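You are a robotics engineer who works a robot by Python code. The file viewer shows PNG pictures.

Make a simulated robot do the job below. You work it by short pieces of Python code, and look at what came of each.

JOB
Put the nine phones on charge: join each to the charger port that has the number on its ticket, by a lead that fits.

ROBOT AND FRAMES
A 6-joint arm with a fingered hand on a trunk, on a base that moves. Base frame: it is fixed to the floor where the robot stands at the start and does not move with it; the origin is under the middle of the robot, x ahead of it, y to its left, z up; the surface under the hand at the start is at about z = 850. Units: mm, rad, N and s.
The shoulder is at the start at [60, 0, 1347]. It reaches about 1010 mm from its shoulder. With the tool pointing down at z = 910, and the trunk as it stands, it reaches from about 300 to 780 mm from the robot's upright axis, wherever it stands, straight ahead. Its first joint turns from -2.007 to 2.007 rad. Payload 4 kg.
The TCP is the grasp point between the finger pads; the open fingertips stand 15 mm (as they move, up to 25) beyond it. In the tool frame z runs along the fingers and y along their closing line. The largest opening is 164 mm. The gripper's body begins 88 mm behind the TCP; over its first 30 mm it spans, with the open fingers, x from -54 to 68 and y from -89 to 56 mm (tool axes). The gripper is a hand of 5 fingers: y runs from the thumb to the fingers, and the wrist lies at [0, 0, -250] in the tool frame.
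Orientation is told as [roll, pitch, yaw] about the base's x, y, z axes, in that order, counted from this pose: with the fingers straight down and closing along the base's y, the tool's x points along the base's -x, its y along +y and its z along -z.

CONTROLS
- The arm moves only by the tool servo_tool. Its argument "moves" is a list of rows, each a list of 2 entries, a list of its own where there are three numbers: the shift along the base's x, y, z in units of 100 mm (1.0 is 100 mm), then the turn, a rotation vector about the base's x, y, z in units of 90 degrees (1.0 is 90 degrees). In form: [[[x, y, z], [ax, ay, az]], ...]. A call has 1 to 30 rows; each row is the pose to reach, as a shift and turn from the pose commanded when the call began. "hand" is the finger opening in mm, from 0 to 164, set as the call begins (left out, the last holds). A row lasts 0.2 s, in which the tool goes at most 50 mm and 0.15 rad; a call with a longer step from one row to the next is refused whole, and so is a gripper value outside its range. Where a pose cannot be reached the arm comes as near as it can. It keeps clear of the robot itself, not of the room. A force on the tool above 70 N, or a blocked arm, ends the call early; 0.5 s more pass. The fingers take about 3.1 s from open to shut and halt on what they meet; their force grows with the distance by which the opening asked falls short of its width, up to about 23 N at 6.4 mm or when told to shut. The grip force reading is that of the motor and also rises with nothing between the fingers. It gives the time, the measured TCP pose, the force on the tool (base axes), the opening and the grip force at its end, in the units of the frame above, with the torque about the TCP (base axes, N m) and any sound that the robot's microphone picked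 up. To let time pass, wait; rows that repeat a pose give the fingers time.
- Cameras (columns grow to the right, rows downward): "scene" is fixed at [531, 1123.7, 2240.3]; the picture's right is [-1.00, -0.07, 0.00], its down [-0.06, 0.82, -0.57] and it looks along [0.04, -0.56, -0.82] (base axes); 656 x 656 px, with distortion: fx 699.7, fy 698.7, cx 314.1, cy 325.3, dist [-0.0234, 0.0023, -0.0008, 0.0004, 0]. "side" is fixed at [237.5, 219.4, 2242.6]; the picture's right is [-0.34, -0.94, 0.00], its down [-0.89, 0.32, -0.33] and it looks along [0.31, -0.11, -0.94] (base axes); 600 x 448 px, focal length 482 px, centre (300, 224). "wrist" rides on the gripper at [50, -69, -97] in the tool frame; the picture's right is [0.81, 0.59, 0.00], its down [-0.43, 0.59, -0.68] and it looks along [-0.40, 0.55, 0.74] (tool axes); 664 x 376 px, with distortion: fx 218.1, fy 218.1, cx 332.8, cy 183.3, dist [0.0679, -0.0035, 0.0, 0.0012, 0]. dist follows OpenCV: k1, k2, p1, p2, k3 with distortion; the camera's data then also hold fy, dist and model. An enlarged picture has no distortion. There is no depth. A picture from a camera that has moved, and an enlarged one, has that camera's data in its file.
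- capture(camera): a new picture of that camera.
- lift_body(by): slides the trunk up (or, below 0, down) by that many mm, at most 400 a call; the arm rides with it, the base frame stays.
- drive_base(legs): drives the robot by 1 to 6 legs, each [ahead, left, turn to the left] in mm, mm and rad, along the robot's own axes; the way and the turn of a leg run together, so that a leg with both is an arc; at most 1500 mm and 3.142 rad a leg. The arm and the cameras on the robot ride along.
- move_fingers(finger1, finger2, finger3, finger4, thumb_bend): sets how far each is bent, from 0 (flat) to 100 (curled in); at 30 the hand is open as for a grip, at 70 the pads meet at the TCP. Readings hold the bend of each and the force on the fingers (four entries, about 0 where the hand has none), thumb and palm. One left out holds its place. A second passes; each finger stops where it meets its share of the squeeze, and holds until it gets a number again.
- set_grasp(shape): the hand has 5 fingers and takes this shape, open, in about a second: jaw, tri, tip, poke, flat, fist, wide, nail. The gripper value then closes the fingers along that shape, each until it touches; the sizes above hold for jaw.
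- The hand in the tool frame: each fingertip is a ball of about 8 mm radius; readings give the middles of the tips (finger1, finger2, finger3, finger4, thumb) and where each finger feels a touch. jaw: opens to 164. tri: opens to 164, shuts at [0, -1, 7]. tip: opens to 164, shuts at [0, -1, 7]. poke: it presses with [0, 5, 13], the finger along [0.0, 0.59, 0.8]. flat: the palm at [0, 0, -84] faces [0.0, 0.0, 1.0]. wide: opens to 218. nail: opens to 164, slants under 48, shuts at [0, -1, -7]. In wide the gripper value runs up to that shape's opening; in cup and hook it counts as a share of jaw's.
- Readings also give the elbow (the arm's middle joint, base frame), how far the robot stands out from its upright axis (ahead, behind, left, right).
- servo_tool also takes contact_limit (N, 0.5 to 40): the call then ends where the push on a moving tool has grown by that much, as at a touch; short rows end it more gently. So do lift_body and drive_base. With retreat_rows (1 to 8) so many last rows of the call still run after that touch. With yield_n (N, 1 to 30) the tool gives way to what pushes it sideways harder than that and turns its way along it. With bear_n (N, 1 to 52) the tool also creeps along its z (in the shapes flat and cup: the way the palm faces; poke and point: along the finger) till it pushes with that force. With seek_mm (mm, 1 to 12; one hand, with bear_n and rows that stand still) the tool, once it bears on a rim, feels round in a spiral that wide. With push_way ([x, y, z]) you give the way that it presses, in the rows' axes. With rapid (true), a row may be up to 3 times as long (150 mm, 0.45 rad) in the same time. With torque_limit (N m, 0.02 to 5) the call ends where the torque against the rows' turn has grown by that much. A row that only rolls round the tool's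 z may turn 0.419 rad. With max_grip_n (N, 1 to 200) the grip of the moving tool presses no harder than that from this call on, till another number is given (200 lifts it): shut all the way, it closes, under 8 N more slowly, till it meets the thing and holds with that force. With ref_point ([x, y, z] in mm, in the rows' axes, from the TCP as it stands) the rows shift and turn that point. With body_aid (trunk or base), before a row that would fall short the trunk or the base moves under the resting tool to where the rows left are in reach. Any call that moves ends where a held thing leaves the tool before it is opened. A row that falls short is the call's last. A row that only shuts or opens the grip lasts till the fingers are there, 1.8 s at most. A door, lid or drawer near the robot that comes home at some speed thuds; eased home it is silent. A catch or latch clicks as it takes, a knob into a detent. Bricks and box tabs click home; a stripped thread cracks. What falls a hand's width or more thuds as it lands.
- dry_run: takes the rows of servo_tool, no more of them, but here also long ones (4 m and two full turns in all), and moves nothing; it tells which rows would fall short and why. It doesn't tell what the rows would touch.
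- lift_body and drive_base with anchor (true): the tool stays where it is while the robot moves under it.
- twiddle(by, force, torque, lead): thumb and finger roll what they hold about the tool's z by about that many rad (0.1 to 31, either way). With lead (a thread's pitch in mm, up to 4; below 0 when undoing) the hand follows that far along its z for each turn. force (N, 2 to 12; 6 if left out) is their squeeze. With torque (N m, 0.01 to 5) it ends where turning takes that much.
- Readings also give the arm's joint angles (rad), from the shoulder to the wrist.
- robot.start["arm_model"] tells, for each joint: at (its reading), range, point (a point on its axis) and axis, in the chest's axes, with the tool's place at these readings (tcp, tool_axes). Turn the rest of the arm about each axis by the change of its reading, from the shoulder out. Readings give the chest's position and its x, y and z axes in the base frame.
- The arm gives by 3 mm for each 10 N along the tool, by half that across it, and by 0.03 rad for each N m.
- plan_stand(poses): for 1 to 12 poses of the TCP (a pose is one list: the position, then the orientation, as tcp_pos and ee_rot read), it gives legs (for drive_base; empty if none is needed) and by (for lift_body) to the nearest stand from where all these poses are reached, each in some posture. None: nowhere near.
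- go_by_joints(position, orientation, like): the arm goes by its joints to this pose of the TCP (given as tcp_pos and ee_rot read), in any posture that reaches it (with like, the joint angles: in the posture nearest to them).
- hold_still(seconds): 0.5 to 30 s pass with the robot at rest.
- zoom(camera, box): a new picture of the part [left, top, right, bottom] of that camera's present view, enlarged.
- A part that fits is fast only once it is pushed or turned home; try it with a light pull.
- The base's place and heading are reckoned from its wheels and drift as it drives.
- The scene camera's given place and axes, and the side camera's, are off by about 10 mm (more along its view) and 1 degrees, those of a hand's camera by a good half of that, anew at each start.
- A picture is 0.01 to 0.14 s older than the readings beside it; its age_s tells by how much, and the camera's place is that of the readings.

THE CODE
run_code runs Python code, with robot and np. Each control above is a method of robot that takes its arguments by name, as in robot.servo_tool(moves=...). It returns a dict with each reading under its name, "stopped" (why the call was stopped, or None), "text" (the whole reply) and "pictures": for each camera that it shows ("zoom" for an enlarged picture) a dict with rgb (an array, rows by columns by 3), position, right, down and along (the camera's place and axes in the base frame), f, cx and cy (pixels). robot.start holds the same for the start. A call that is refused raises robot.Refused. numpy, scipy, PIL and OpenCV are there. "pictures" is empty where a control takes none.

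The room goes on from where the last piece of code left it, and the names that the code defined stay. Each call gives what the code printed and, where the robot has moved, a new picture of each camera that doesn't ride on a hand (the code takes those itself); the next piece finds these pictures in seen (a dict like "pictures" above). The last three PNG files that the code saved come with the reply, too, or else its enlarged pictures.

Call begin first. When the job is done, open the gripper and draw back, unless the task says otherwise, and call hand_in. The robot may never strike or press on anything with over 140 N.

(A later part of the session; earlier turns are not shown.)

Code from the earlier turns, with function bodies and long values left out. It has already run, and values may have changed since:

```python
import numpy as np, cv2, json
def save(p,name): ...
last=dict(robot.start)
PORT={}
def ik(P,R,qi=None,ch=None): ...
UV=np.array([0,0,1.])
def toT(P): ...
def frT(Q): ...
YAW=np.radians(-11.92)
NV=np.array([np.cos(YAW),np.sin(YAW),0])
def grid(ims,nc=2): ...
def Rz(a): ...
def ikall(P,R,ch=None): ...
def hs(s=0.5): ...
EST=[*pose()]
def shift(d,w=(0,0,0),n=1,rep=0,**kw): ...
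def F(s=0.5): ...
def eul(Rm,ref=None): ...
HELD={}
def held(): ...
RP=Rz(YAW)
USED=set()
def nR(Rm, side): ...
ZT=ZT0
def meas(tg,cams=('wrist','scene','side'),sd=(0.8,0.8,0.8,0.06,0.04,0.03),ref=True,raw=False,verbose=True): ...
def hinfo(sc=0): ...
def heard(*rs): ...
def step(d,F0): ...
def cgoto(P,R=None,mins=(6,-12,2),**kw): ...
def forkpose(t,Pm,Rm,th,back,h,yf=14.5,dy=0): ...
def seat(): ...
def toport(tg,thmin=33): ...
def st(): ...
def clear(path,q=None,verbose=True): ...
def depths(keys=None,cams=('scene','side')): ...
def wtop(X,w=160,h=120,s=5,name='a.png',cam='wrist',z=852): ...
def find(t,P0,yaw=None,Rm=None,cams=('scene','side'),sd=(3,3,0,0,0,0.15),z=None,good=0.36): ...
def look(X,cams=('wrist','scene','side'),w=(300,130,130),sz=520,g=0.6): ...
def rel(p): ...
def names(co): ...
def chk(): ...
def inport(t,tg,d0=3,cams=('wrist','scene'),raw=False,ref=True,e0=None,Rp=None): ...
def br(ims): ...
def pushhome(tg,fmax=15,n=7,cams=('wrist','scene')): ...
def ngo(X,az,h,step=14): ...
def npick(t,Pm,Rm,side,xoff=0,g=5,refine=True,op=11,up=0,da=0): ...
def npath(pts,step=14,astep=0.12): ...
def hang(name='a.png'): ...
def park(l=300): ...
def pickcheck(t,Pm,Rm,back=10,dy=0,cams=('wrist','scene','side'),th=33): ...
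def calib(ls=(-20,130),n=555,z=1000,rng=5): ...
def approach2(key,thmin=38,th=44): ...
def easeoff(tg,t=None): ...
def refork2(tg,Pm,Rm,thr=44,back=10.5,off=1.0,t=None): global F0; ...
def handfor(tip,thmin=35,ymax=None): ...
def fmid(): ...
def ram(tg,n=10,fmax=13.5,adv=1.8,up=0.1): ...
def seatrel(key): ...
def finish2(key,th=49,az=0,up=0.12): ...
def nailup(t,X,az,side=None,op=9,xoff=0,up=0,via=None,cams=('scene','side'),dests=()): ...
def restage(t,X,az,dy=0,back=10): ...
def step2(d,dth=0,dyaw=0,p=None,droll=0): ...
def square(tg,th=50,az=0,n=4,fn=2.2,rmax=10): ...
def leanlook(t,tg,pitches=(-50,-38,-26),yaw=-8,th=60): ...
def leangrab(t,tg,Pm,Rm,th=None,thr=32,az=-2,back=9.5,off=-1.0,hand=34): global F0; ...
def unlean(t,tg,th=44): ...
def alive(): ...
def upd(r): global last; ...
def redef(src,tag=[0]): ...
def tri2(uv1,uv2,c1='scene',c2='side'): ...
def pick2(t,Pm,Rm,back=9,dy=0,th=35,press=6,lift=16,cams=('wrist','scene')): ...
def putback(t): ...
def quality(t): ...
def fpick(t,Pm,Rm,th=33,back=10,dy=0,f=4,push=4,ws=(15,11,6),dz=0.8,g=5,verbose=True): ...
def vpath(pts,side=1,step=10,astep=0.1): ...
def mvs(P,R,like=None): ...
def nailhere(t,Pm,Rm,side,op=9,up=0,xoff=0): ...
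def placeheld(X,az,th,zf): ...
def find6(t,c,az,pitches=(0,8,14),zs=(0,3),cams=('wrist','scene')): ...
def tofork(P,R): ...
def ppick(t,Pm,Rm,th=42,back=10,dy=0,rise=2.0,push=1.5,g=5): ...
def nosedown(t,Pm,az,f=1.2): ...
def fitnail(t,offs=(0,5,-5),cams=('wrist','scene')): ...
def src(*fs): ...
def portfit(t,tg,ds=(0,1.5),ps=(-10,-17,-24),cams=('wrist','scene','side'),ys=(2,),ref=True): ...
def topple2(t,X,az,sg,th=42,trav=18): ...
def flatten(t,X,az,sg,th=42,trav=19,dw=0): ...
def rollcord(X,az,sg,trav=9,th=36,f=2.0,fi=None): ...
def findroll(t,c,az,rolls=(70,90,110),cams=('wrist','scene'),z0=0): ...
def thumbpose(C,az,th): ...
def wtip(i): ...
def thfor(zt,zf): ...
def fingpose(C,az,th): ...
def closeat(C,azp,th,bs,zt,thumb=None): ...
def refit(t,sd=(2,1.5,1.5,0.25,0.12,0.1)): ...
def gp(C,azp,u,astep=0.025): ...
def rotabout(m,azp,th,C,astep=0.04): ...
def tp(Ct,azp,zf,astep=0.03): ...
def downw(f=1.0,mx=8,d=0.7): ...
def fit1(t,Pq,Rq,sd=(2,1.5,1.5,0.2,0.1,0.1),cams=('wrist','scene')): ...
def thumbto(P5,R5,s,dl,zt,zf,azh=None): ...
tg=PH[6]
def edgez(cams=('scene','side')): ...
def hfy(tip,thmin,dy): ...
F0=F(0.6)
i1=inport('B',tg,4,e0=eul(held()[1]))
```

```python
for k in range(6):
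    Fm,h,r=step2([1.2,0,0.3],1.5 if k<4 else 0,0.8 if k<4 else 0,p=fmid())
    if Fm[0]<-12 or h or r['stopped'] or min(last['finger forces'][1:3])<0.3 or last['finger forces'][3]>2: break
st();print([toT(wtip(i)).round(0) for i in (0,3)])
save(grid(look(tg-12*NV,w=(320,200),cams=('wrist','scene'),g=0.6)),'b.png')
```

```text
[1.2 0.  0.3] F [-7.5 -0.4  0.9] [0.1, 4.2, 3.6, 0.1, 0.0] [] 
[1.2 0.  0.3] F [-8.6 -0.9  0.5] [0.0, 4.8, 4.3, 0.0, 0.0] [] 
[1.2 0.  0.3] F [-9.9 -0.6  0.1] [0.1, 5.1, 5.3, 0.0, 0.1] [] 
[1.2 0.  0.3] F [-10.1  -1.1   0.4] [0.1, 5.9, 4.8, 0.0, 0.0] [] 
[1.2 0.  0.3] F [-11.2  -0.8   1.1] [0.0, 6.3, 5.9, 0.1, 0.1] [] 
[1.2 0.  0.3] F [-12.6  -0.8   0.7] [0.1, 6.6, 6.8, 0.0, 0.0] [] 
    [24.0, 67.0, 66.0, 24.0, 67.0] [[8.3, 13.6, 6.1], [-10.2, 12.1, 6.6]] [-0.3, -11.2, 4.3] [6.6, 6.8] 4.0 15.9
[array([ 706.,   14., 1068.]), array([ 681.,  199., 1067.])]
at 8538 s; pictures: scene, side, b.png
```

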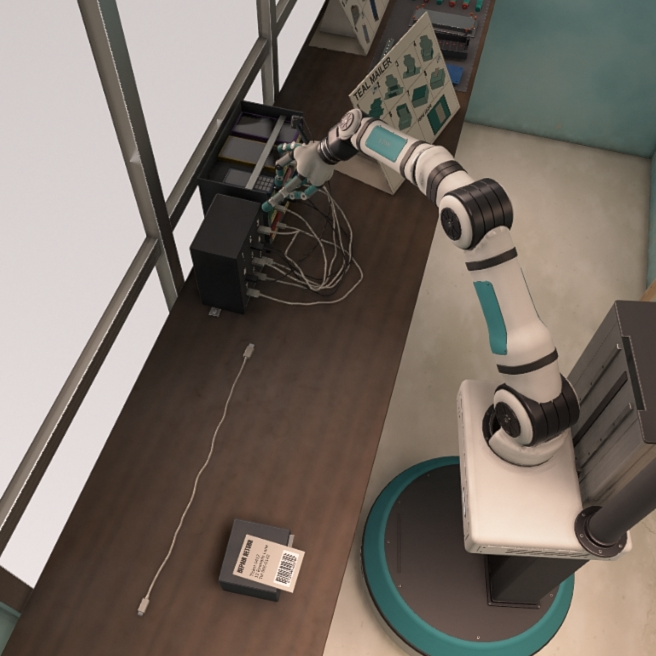

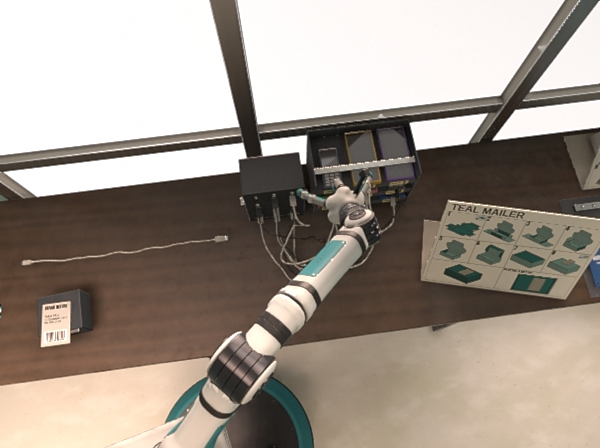

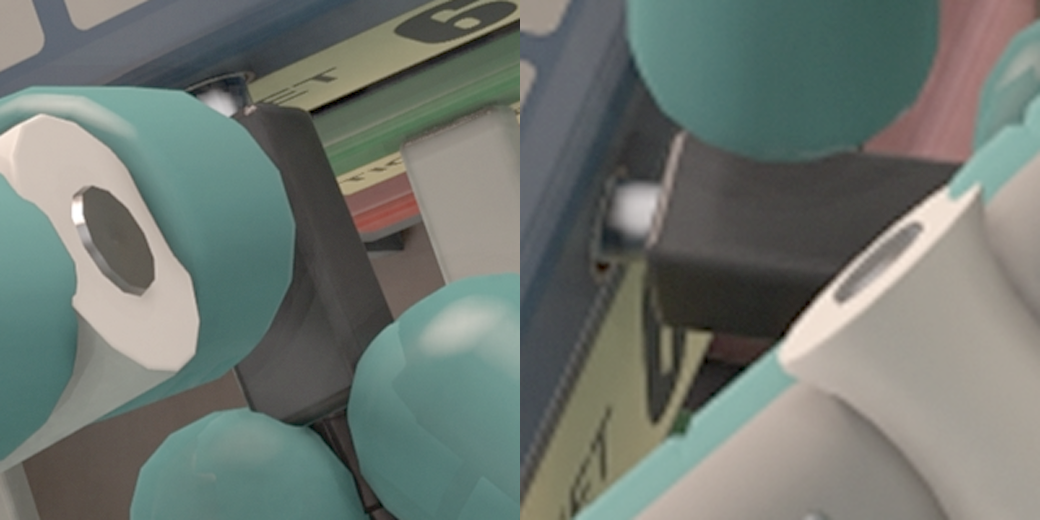

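```python
for k in range(4):
    Fm,h,r=step([1.2,0.1,0.4],F0)
    if Fm[0]<-16 or h or r['stopped'] or min(last['finger forces'][1:3])<0.3 or last['finger forces'][3]>2: break
st();print([toT(wtip(i)).round(0) for i in (0,3)])
save(grid(look(tg-12*NV,w=(320,200),cams=('wrist','scene'),g=0.6)),'b.png')
```

```text
[sound] 8541.2 heard: snap
[1.2 0.1 0.4] F [-9.9 -0.7  0.9] [0.1, 5.2, 5.6, 0.0, 0.0] ['heard: snap'] 
    [24.0, 67.0, 66.0, 24.0, 67.0] [[8.3, 13.6, 6.1], [-10.2, 12.1, 6.6]] [-0.3, -11.2, 4.3] [5.2, 5.6] 5.1 15.9
[array([ 707.,   14., 1068.]), array([ 682.,  199., 1067.])]
at 8543 s; pictures: scene, side, b.png
```

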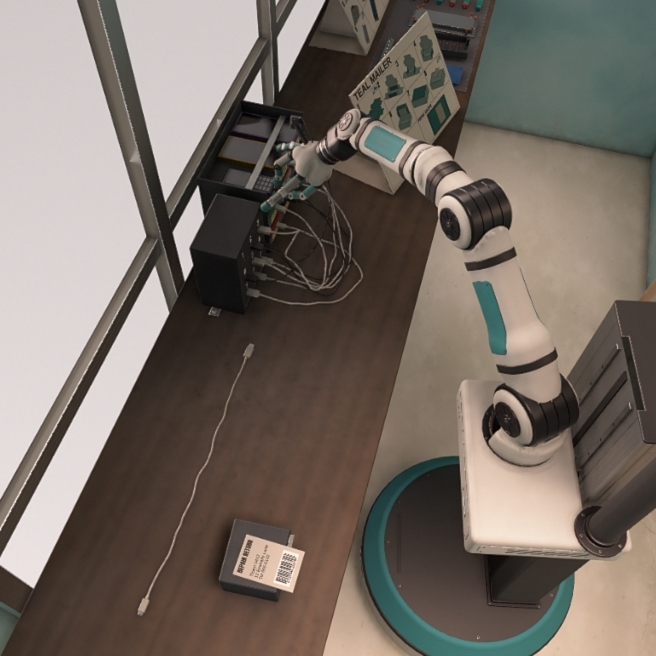

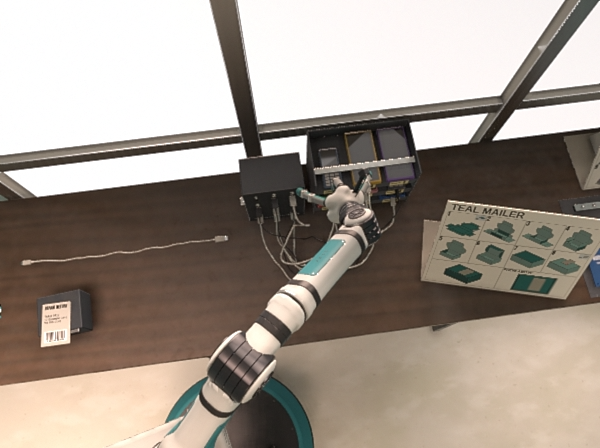

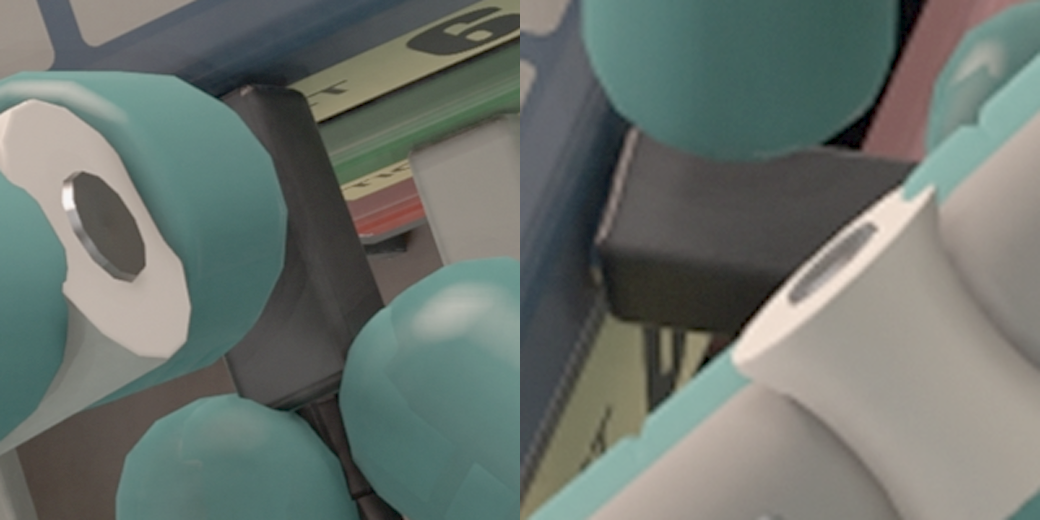

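```python
r=shift(NV*0.6,rep=1,g=0);r=shift(-NV*9-UV*2.5,n=3,rep=1,g=0);heard(r);print(toT(F(0.5)-F0).round(1),last['finger forces'])
r=shift([0,0,0],rep=2,hand=26);heard(r);r=shift(-NV*12+UV*26,n=3,rep=1);heard(r);hs();USED.add(('p',6))
ims=inport('B',tg,9);HELD.clear()
P,R=fingpose(frT([560,130,1130]),5,40);cgoto(P,R,step=8,g=0.1,mins=(6,-12,-12));hs()
P,R=fingpose(frT([470,500,1100]),25,30);cgoto(P,R,step=25);hs()
save(grid(br(ims)),'a.png')
i2=depths();save(np.vstack([np.hstack(br(i2[:8])),np.hstack(br(i2[8:16]))]),'b.png')
```

```text
[-0.6 -0.3  0.7] [0.1, 2.8, 1.1, 0.0, 0.0, 0.0]
  in port: tip [10.2 -0.6 -0.4] rpy [-2.1 -0.8 -0.2] [0.41, 0.4, 0.4] rear [ 0.9 17.  41.2]
('c', 2) tip [ 9.5 -0.2  0. ] of 9.2 [-1.  -1.7 -0.3] 0.34
('c', 3) tip [9.3 0.1 0.2] of 9.2 [-0.  -1.1  0.2] 0.6
('c', 4) tip [ 9.4 -0.   0.6] of 9.2 [ 0.9 -0.9  0.7] 0.32
('c', 5) tip [ 9.6 -0.4 -0.4] of 9.2 [ 0.2 -0.3 -0.5] 0.47
('c', 6) tip [ 9.5  0.1 -1. ] of 9.2 [-2.4 -0.   0.1] 0.22
('c', 7) tip [ 9.4 -0.2 -0. ] of 9.2 [ 0.5 -1.  -0.1] 0.51
('c', 8) tip [ 9.2 -0.1  0.4] of 9.2 [ 0.2 -1.6  0.2] 0.37
('c', 9) tip [ 9.  -0.4  0. ] of 9.2 [-0.2 -1.2 -2.5] 0.34
('p', 2) tip [9.5 0.4 0.5] of 9 [-0.1 -1.3 -0. ] 0.27
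('p', 3) tip [ 6.8 -0.1  0.1] of 7 [-3.  -1.7 -0.6] 0.45
('p', 4) tip [9.5 0.2 0.3] of 9 [ 4.6 -2.6  0.3] 0.36
('p', 5) tip [ 6.7 -0.1  0. ] of 7 [-1.7 -2.7 -2.2] 0.44
('p', 6) tip [ 8.9 -0.1 -1. ] of 9 [-2.4  0.8  0.3] 0.39
('p', 7) tip [ 6.8 -0.1  0.2] of 7 [-2.7 -0.8  1.8] 0.38
('p', 8) tip [ 6.7 -0.1 -0.2] of 7 [-3.3 -0.9 -0.1] 0.5
('p', 9) tip [ 6.7 -0.3  0.1] of 7 [-0.2 -2.9 -0. ] 0.44
at 8559 s; pictures: scene, side, a.png
```

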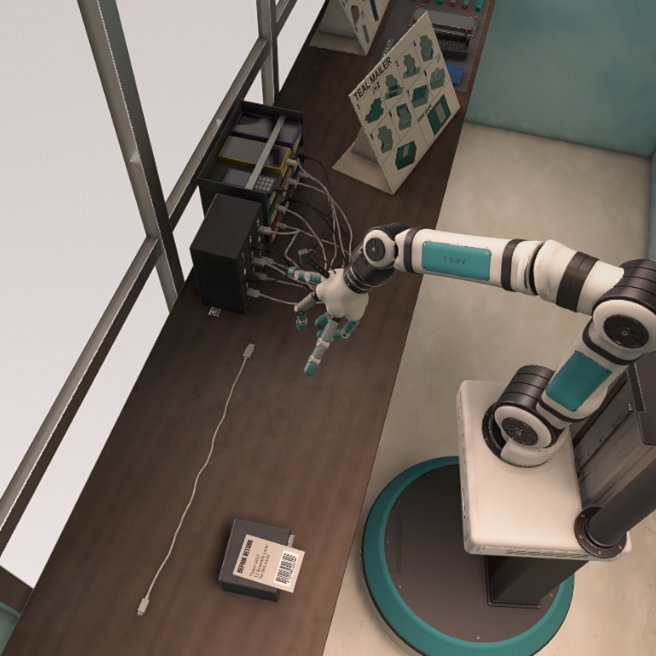

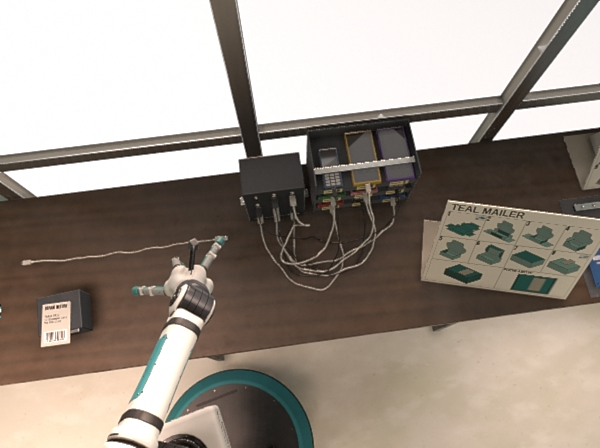

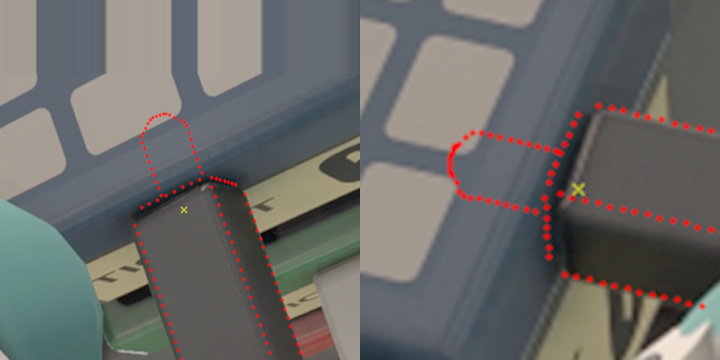

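```python
P,R=fingpose(frT([580,540,1060]),25,20);cgoto(P,R,step=25);hs()
Pm,Rm,ims=find('A',frT([650,464,854]),yaw=YAW+np.radians(-90),cams=('scene','wrist'),sd=(3,3,0,0,0,0.1))
R=nR(Rm,-1);print([q.round(2).tolist() for q in ikall(Pm+[0,0,75],R)]);print(clear([(Pm+[0,0,130],R),(Pm+[0,0,60],R),(Pm-[0,0,5],R)]))
save(grid(br(ims)),'a.png');print(np.round(last['joint angles'],2))
```

```text
find A [648.89 453.39 854.  ] [  0.    0.  -91.6] 0.52 2
[[0.41, 0.68, 0.0, 1.5, -0.0, 0.96, -0.15]]
clear sign/table/faces [272. -18.  42.] q [ 0.44  0.81  0.    1.51 -2.86 -0.82 -3.  ]
[np.float64(272.30911690516), np.float64(-17.799999999999955), np.float64(41.8050540737584)]
[ 0.35  0.14  0.    1.94 -2.86 -0.77 -0.74]
at 8562 s; pictures: scene, side, a.png
```

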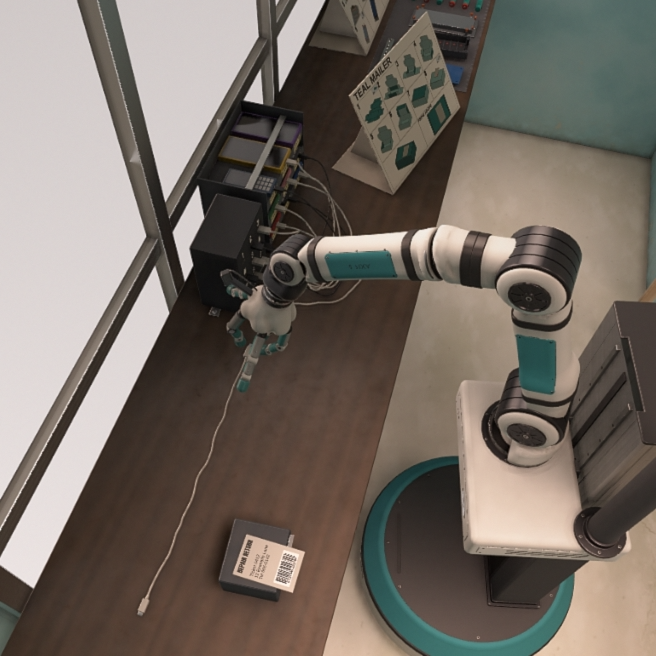

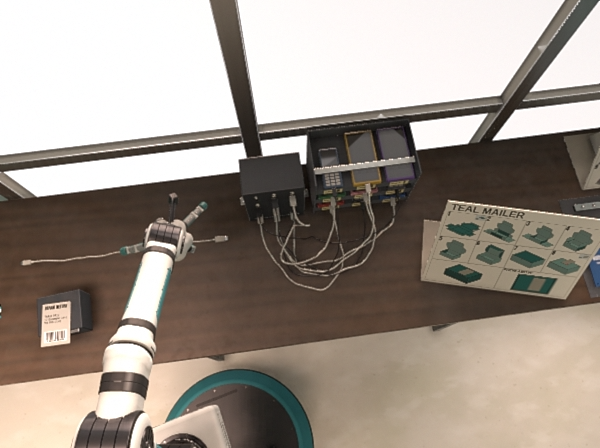

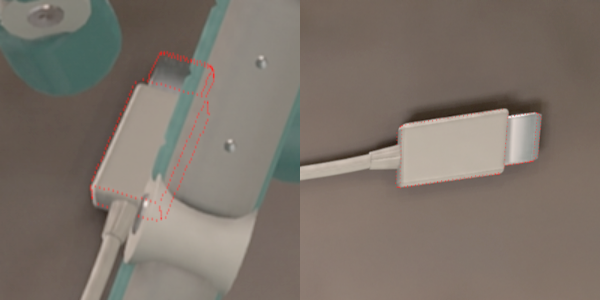

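```python
P,R=fingpose(frT([570,640,1040]),25,20);cgoto(P,R,step=25);hs()
R=nR(Rm,-1);q=ikall(Pm+[0,0,75],R)[0];P=frT([570,640,1020]);qv,e=ik(P,R,q);mvs(P,R,like=qv)
cgoto(frT([640,470,1000]),R,step=25);cgoto(Pm+[0,0,75],R,step=20);upd(robot.set_grasp(shape='nail'))
Pm,Rm=npick('A',Pm,Rm,-1,op=9);print(np.round(last['joint angles'],2),last['grip_width'])
save(np.hstack(look(EST[0]-[0,0,10],w=(370,400),cams=('wrist','scene'))),'a.png')
```

```text
goto err 31.5 0.035 time: 8563.0
tcp_pos: [697.7, 494.8, 1059.8]
ee_rot: [-0.369, -0.028, 1.826]
wrist_force: [0.1, -0.1, 0.4]
ft_torque: [-0.01, -0.03, 0.01]
grip_width: 26.9
finger_force: 0.0
shape: tri
bend: [0.0, 64.
find A [647.51 453.31 854.  ] [  0.    0.  -92.6] 0.51 2
down [649.7 453.8 850.3] [0.0, 0.6, 0.7, 0.0, 1.0, 0.1]
held 16.5 [0.0, 2.5, 2.3, 0.0, 4.6, 0.0] None
[ 0.41  0.76  0.    1.51  0.    0.87 -0.14] 16.5
at 8591 s; pictures: scene, side, a.png
```

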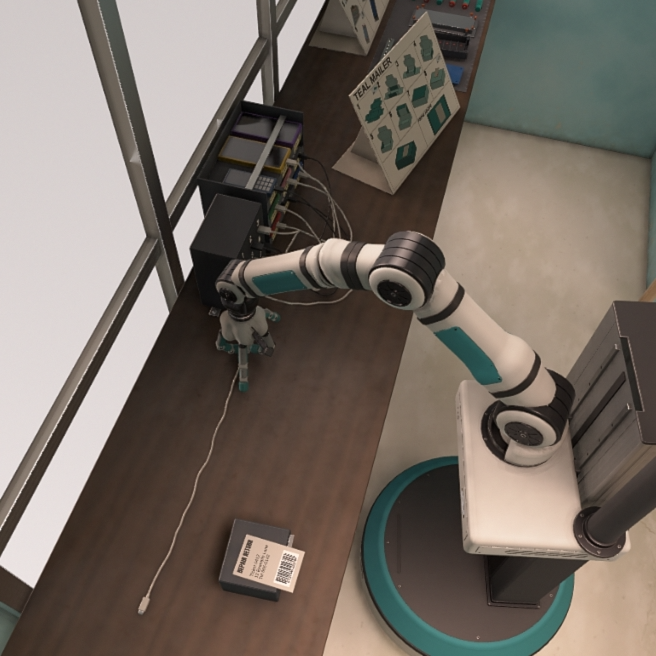

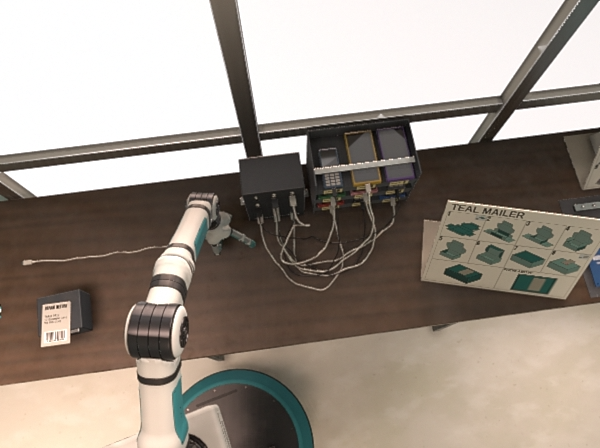

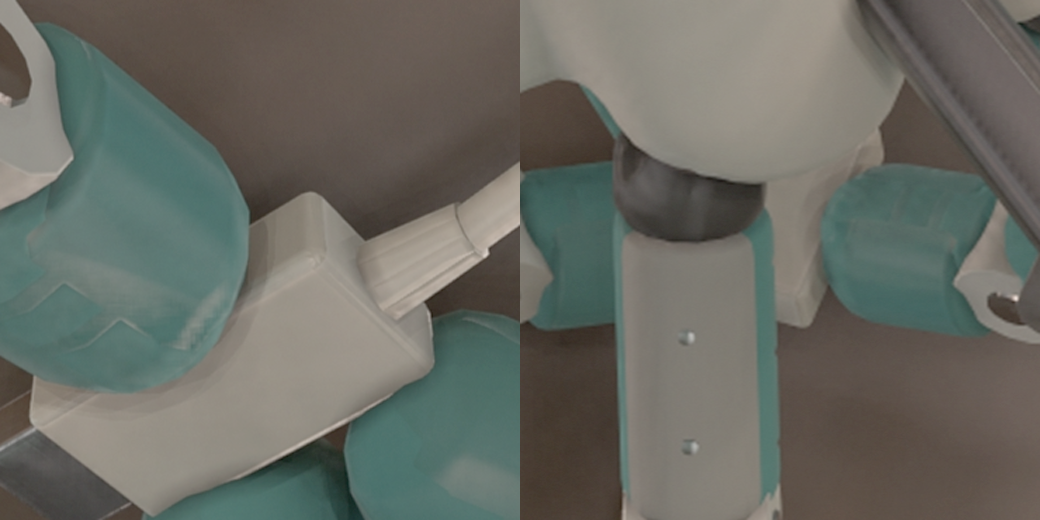

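```python
npath([((600,475),-100,45),((440,445),-115,40),((362,340),-85,35),((350,245),-35,35),((392,200),12,45)])
wtop((470,200),w=330,h=280,s=3,name='a.png',cam='scene',z=853);
wtop((520,560),w=760,h=440,s=1.4,name='b.png',cam='side',z=853) if False else None
print([toT(wtip(i)).round(0) for i in range(5)])
```

```text
npath [392. 200. 895.] [ 1.06  0.48  0.    1.94  0.01  0.72 -2.61] 16.5 [0.0, 2.9, 2.3, 0.1, 5.2] None
[array([302., 148., 893.]), array([379., 210., 903.]), array([399., 214., 903.]), array([489., 190., 893.]), array([394., 184., 903.])]
at 8601 s; pictures: scene, side, a.png
```

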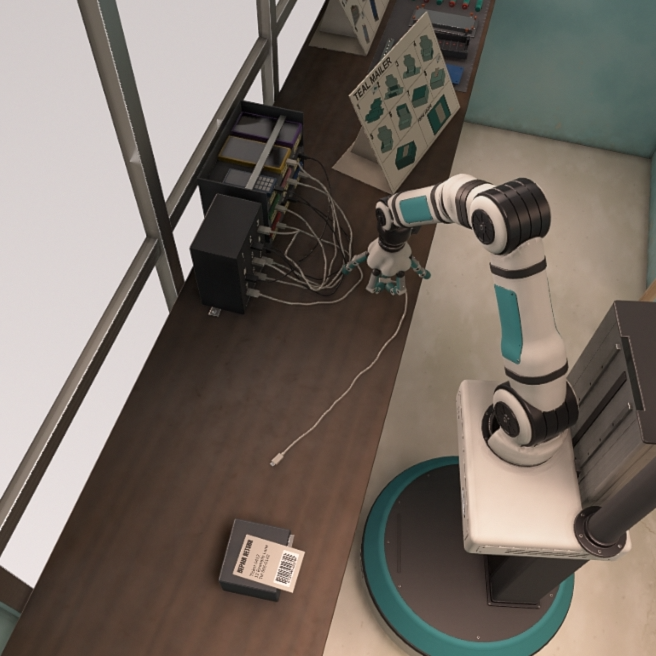

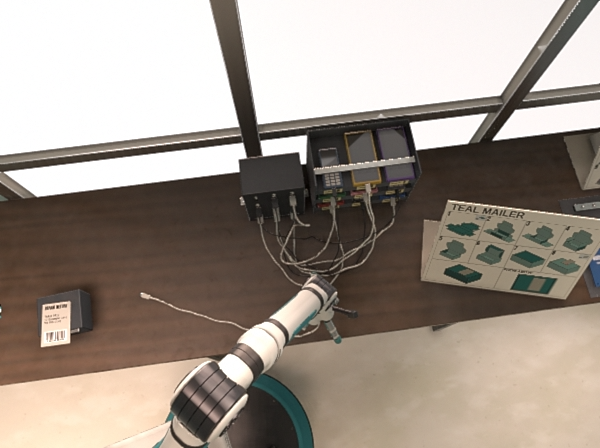

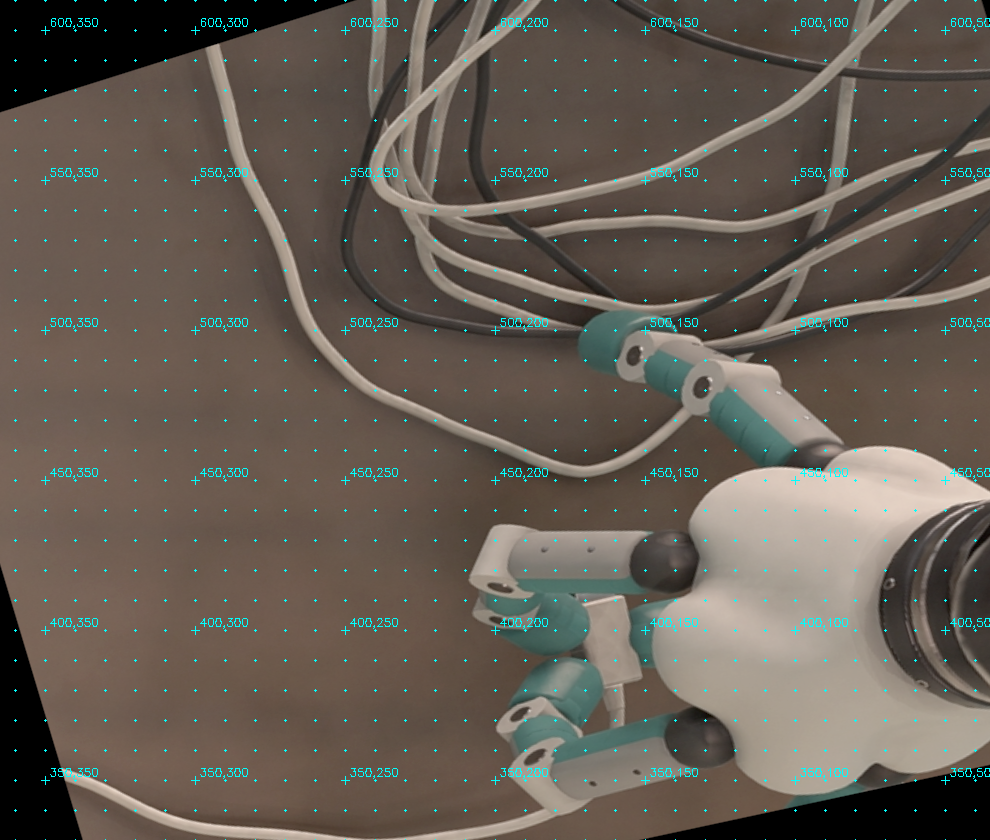

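```python
Pq,Rq=held();off=toT(Pq)-toT(EST[0]);print(off.round(1),eul(Rq).round(1))
X=np.array([460.5,183])-off[:2];F0=F(0.5)
npath([((X[0],X[1]),14,45),((X[0],X[1]),14,20)],step=6);print(toT(F(0.5)-F0).round(1),last['finger forces'],[toT(wtip(i)).round(0) for i in (0,3)])
a=wtop((510,180),w=160,h=170,s=3.4,name=None,cam='scene',z=858)
npath([((X[0],X[1]),14,9)],step=3);print(toT(F(0.5)-F0).round(1),last['finger forces'])
c=held()[0].copy();Rp=RP@Rz(np.radians(0))
shift([0,0,0],rep=2,hand=26);shift([0,0,70],n=6,rep=1);HELD.clear();hs()
b=wtop((510,180),w=160,h=170,s=3.4,name=None,cam='scene',z=858)
Pm,Rm,ims=find6('A',frT([460,181,857]),-5,pitches=(-4,5),zs=(0,));save(grid(br(ims)),'b.png');save(grid([a,b]),'a.png')
```

```text
[ 1.3 -2.   3.1] [ 0.2 -0.3 12. ]
npath [459. 184. 870.] [ 0.98  0.65  0.    1.73  0.    0.76 -2.56] 16.6 [0.0, 1.8, 2.0, 0.0, 3.9] None
[-0.  -0.1 -0.1] [0.0, 1.8, 2.0, 0.0, 3.9, 0.0] [array([371., 130., 869.]), array([557., 178., 868.])]
npath [459. 185. 859.] [ 0.98  0.67  0.    1.73  0.    0.73 -2.56] 16.6 [0.6, 1.9, 1.9, 1.7, 3.9] None
[-0.  -0.5  2.2] [0.6, 1.9, 2.0, 1.8, 3.9, 0.1]
find6 [461.3 182.1 856.1] [ 2.3  6.4 -8.8] 0.53 [0.54, 0.53] neck end z 8.5
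at 8612 s; pictures: scene, side, b.png, a.png
```

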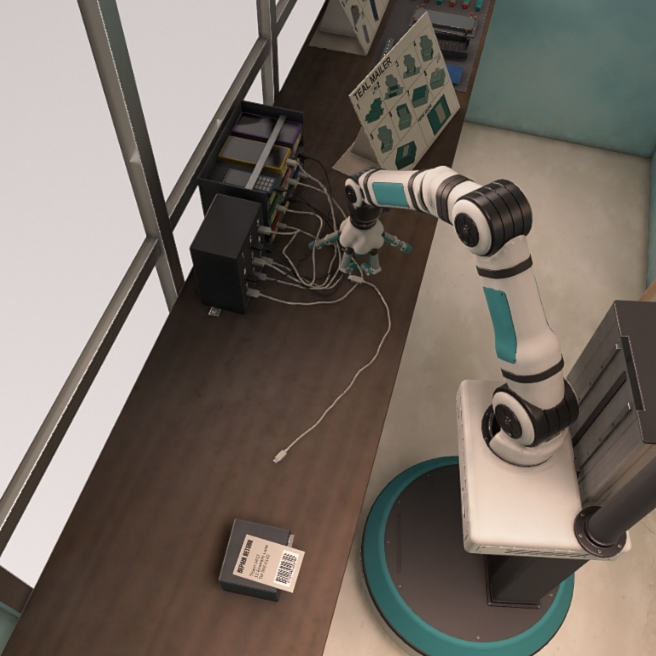

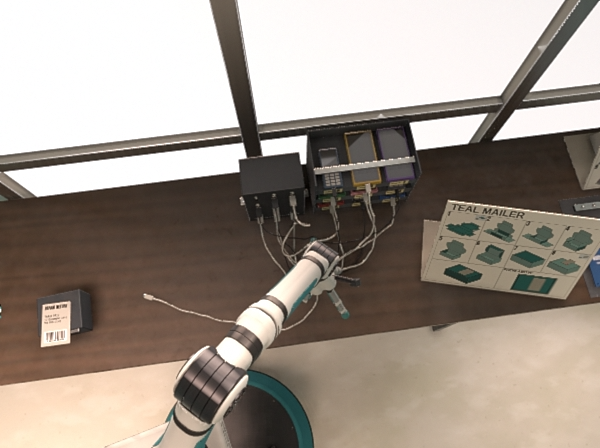

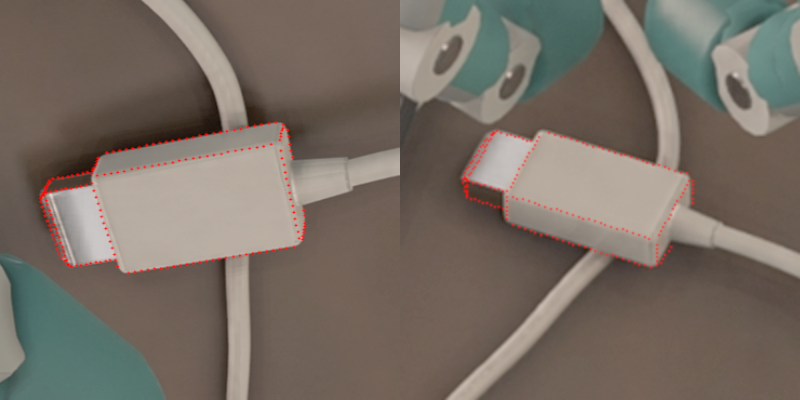

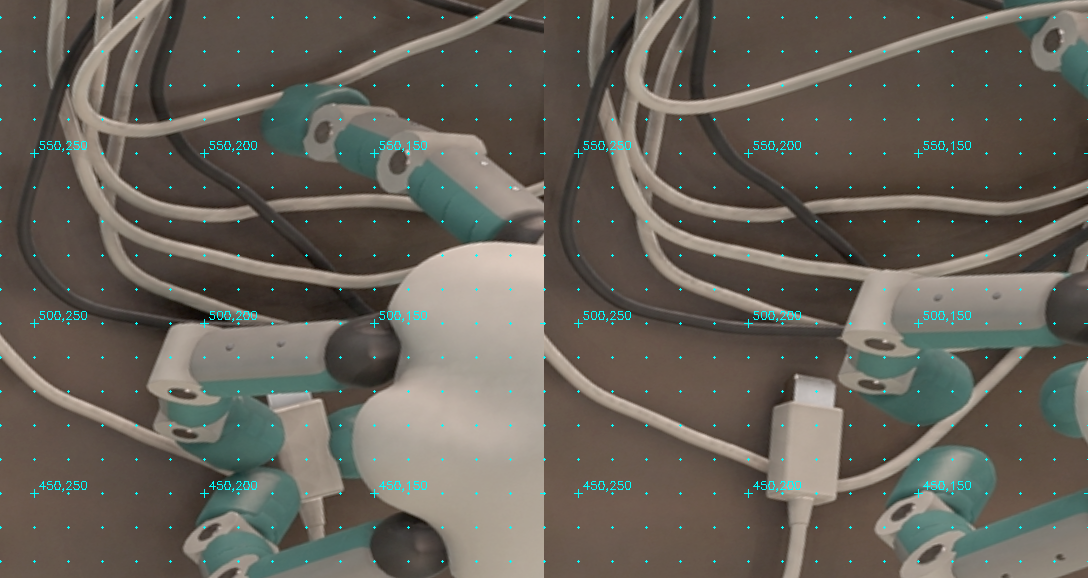

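```python
cgoto(frT([400,200,1000]),step=15);upd(robot.set_grasp(shape='tri'));shift([0,0,0],rep=0,hand=19,max_grip_n=5)
Rf=RP@Rz(np.radians(-8.8))
P,R=forkpose('A',Pm,Rf,33,55,130);tofork(P,R)
P,R=forkpose('A',Pm,Rf,35,10,45);cgoto(P,R,step=15);hs()
ok,ims=fpickz('A',Pm,Rf,ZT+6.8,th=35,back=9,push=1);print(ok);save(grid(br(ims)),'a.png')
```

```text
[ 1.25  0.18  0.    2.2  -2.23 -0.55 -1.61]
find A [463.05 180.92 856.8 ] [  0.    0.  -10.9] 0.51 2
b [68.0, 68.0, 66.0] f [0.7, 0.7, 0.0] tips [[-19.1, -8.4, 3.8], [-18.2, 8.7, 4.4], [-1.9, 0.8, 18.0]] touch [[-16.7, -2.1, 5.1], [-16.6, 2.8, 4.7], None] F [-0.2  0.3  0.3]
      w 17.1 5.0
b [68.0, 68.0, 66.0] f [0.6, 0.7, 0.1] tips [[-19.0, -8.5, 3.6], [-18.1, 8.6, 4.1], [-1.8, 0.7, 17.8]] touch [[-16.8, -2.0, 4.5], [-16.3, 2.4, 4.3], None] F [-0.3 -0.2 -0.1]
      w 17.1 5.0
b [68.0, 69.0, 67.0] f [0.9, 0.6, 0.1] tips [[-19.0, -8.6, 3.3], [-17.9, 8.0, 5.1], [-1.8, 0.6, 17.5]] touch [[-16.2, -3.6, 3.7], [-15.4, 1.7, 5.4], None] F [-0.7 -0.3 -0.5]
      w 16.0 4.8
    [24.0, 68.0, 69.0, 15.0, 67.0] [[8.6, 10.7, 5.3], [-8.0, 8.7, 4.5]] [-0.5, -11.6, 3.6] [0.9, 0.8] 4.6 16.0
[0.42, 0.25]
held [ 2.1 -7.7 22.3] rear [ 0.6  2.  12.4] theta 45.8 rel rpy [ 1.1  0.  -6.3] world [ -0.1  10.6 -17.1] 0.43
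   fingers behind face 10.7, above axis -0.3, side 0.9 [0.9, 0.8]
True
at 8657 s; pictures: scene, side, a.png
```

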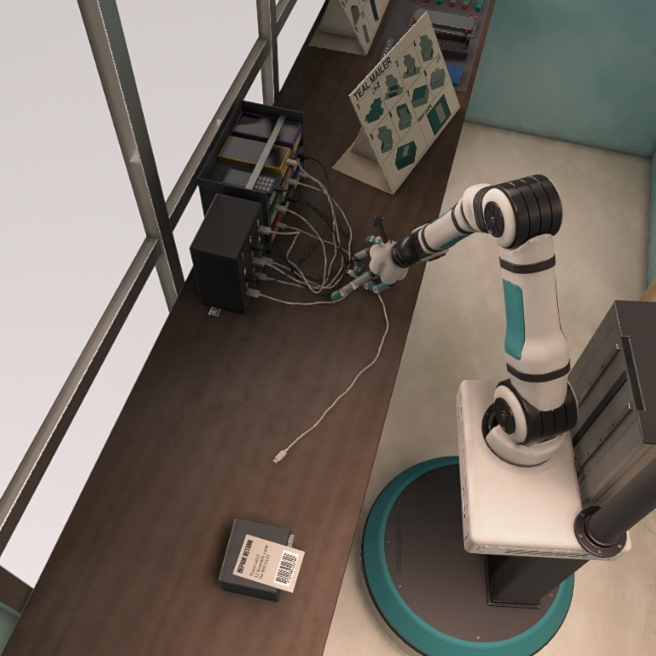

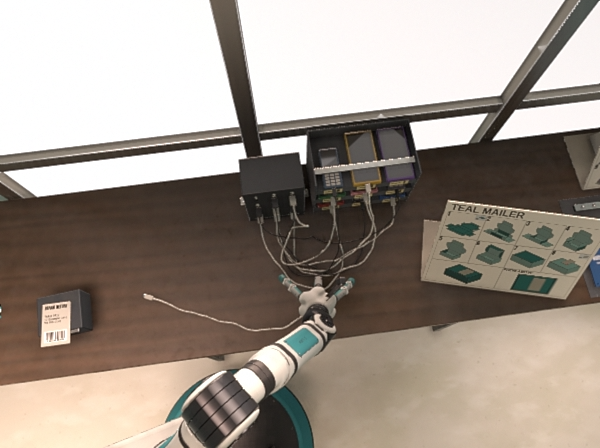

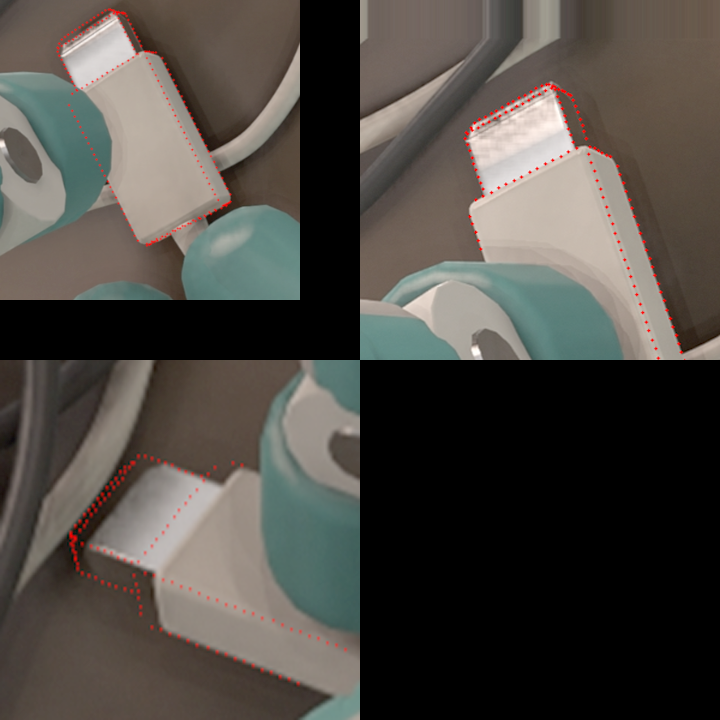

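```python
shift([0,0,0],rep=2,hand=3,max_grip_n=7);hs();st()
tg=PORT[1];F0=F(0.5)
for X,z in (((460,205),930),((490,290),1010),((580,322),1022)):
    slidez(X,5,45,z,step=6)
st()
ims=meas(tg,cams=('wrist','scene'),sd=(1.5,1,1.5,0.12,0.1,0.06),verbose=True);hinfo();seat()
save(grid(br(ims)),'a.png')
P,R,_=handfor(tg+9*NV,33);print(clear([(P,R)]),[toT(P+R@np.array(last['fingertips'][i])).round(0) for i in (0,3)])
```

```text
[28.0, 69.0, 70.0, 18.0, 67.0] [[8.5, 8.9, 3.7], [-8.2, 7.5, 4.1]] [0.2, -9.8, 3.7] [1.4, 1.2] 7.3 15.5
slide [460.2 205.  929.9] [0.0, 1.4, 1.2, 0.0, 0.0]
slide [ 489.9  289.9 1010.2] [0.0, 1.3, 1.3, 0.0, 0.1]
slide [ 579.6  321.9 1022.4] [0.0, 1.4, 1.2, 0.0, 0.0]
    [28.0, 69.0, 70.0, 18.0, 67.0] [[8.5, 8.9, 3.7], [-8.2, 7.5, 4.1]] [0.2, -9.8, 3.7] [1.4, 1.2] 6.9 15.5
ports [('c', 1)] corr [-0.58  0.98 -0.23] [0.3 0.4 1. ] res [-0.  0.]
tip [-71.79  -1.77  13.48] rpy [-0.2  0.  -1.2] sc 0.45 held [ 2.4 -9.9 19.5]
held [ 2.4 -9.9 19.5] rear [ 0.8 -0.   9.7] theta 45.1 rel rpy [-0.3  0.  -6.3] world [-0.2  0.  -1.2] 0
   fingers behind face 9.9, above axis -1.8, side 0.4 [1.4, 1.2]
clear sign/table/faces [405. 152.  -4.] q [ 0.76  0.39  0.    1.92 -1.88 -0.44 -1.68]
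[np.float64(404.52359071170315), np.float64(152.21045540624482), np.float64(-4.497495816683454)] [array([ 688.,  237., 1037.]), array([ 675.,  426., 1044.])]
at 8675 s; pictures: scene, side, a.png
```

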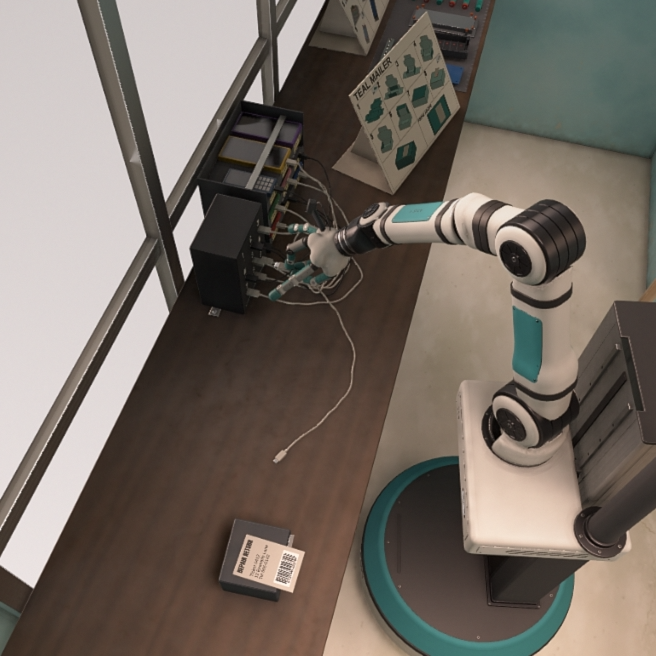

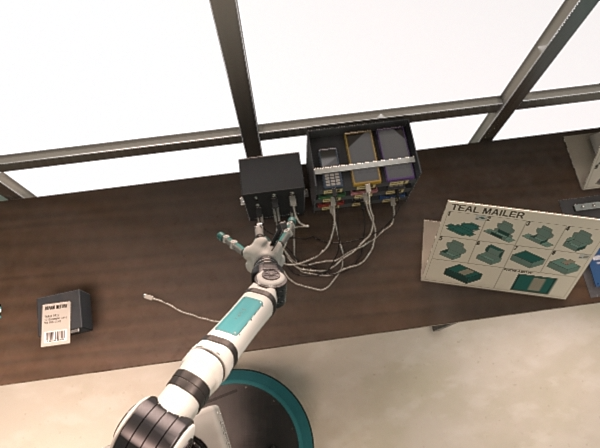

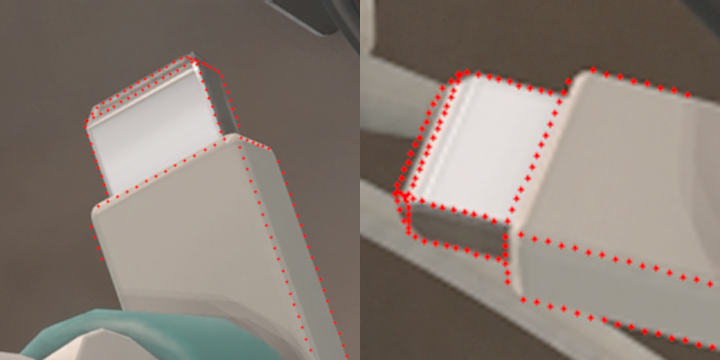

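```python
ok,ims=toport(tg,33);print(ok);st();print([toT(wtip(i)).round(0) for i in (0,3)]);save(grid(br(ims[-4:])),'a.png')
save(grid(look(tg-4*NV,w=(260,140),cams=('wrist','scene'),g=0.55)),'b.png')
```

```text
tip [-13.74  -0.95  -1.94] rpy [-0.2  0.1 -2.4] sc 0.41 held [ 1.8 -9.4 21.5]
held [ 1.8 -9.4 21.5] rear [ 0.3  0.4 11.7] theta 45.0 rel rpy [-0.4  0.  -6.2] world [-0.2  0.1 -2.4] 0
   fingers behind face 10.9, above axis -0.0, side 1.0 [1.3, 1.2]
tip [-4.46  0.72 -0.12] rpy [ 0.8 -0.3 -2.5] sc 0.45 held [ 1.7 -9.2 21.9]
tip [-4.12 -0.66 -0.14] rpy [ 0.8 -0.2 -2.7] sc 0.45 held [ 1.8 -9.4 21.4]
[4.1 0.  0. ] F [-0.4 -0.1  0.2] [0.0, 1.4, 1.3, 0.0, 0.1] [] 
[1.3 0.  0. ] F [-1.5 -0.4  0.2] [0.0, 1.4, 1.4, 0.0, 0.1] [] 
[1.3 0.  0. ] F [-2.3 -0.7 -0.4] [0.0, 1.5, 1.7, 0.0, 0.1] [] 
  in port: tip [ 1.4 -0.4 -0.1] rpy [ 0.3  0.2 -2.3] [0.41, 0.41, 0.41, 0.38, 0.4] rear [ 0.1  1.2 10.6]
True
    [28.0, 69.0, 70.0, 18.0, 67.0] [[8.5, 8.9, 3.7], [-8.2, 7.5, 4.1]] [0.2, -9.8, 3.7] [1.5, 1.7] 7.1 15.6
[array([ 681.,  236., 1038.]), array([ 668.,  425., 1046.])]
at 8684 s; pictures: scene, side, a.png, b.png
```

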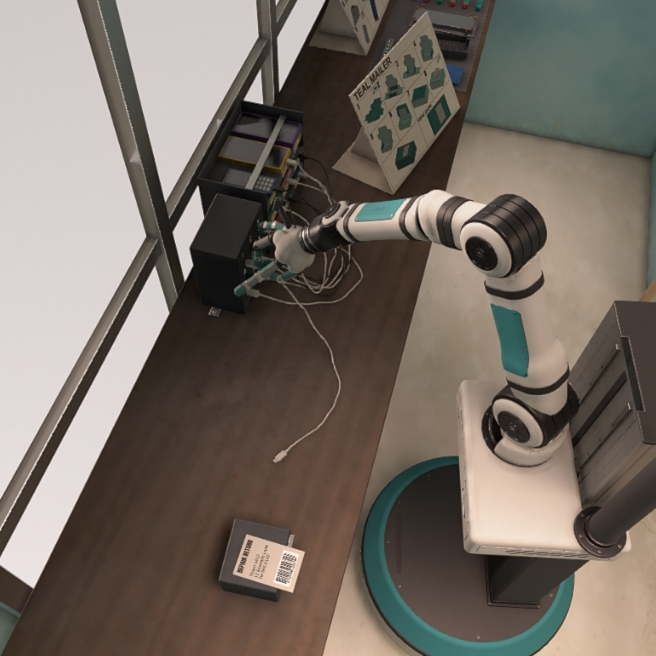

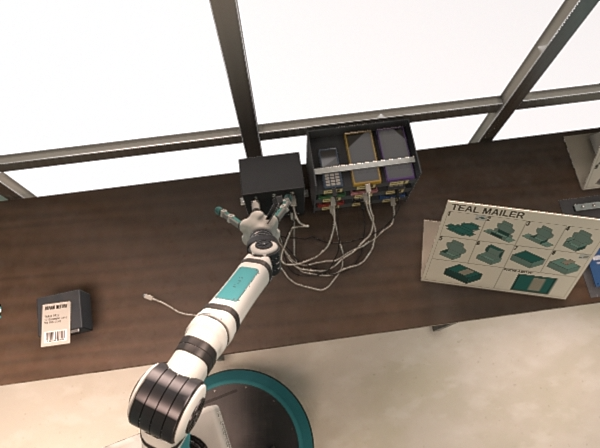

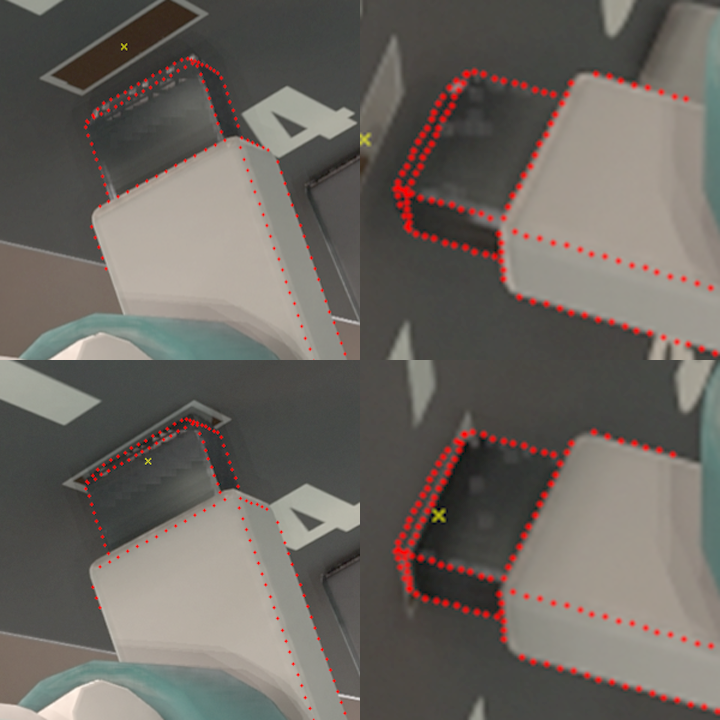

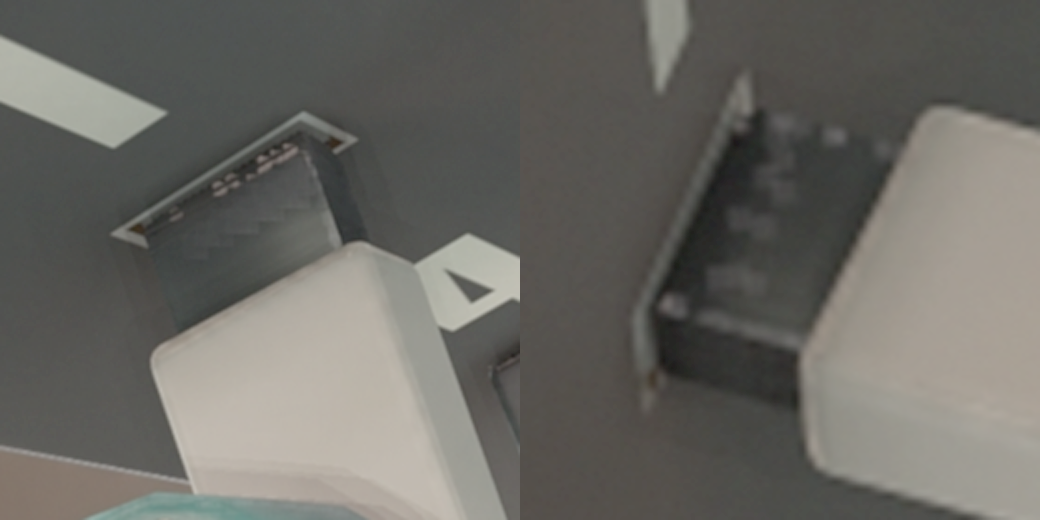

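```python
for k in range(6):
    Fm,h,r=step2([1.1,-0.25,0.2],1.2,-1.1,p=fmid())
    if Fm[0]<-12 or h or r['stopped'] or min(last['finger forces'][1:3])<0.3 or last['finger forces'][0]>2: break
i1=inport('A',tg,3,e0=eul(held()[1]));seat();st();print([toT(wtip(i)).round(0) for i in (0,3)])
save(grid(br(i1)),'a.png');save(grid(look(tg-16*NV,w=(360,240),cams=('wrist','scene'),g=0.6)),'b.png')
```

```text
[ 1.1 -0.2  0.2] F [-1.8 -0.4  0.2] [0.0, 1.4, 1.6, 0.0, 0.0] [] stopped in row 2: the held thing left the tool; the commanded pose is now the measured one
  in port: tip [ 1.4 -0.5 -0.3] rpy [ 0.3  2.7 -1.4] [0.44, 0.45] rear [-0.   0.6 11.3]
   fingers behind face 10.3, above axis -1.0, side 0.6 [1.4, 1.6]
    [28.0, 69.0, 70.0, 18.0, 67.0] [[7.8, 8.7, 4.3], [-8.2, 7.5, 4.1]] [0.2, -9.8, 3.7] [1.4, 1.6] 6.7 15.6
[array([ 678.,  235., 1040.]), array([ 668.,  424., 1047.])]
at 8690 s; pictures: scene, side, a.png, b.png
```

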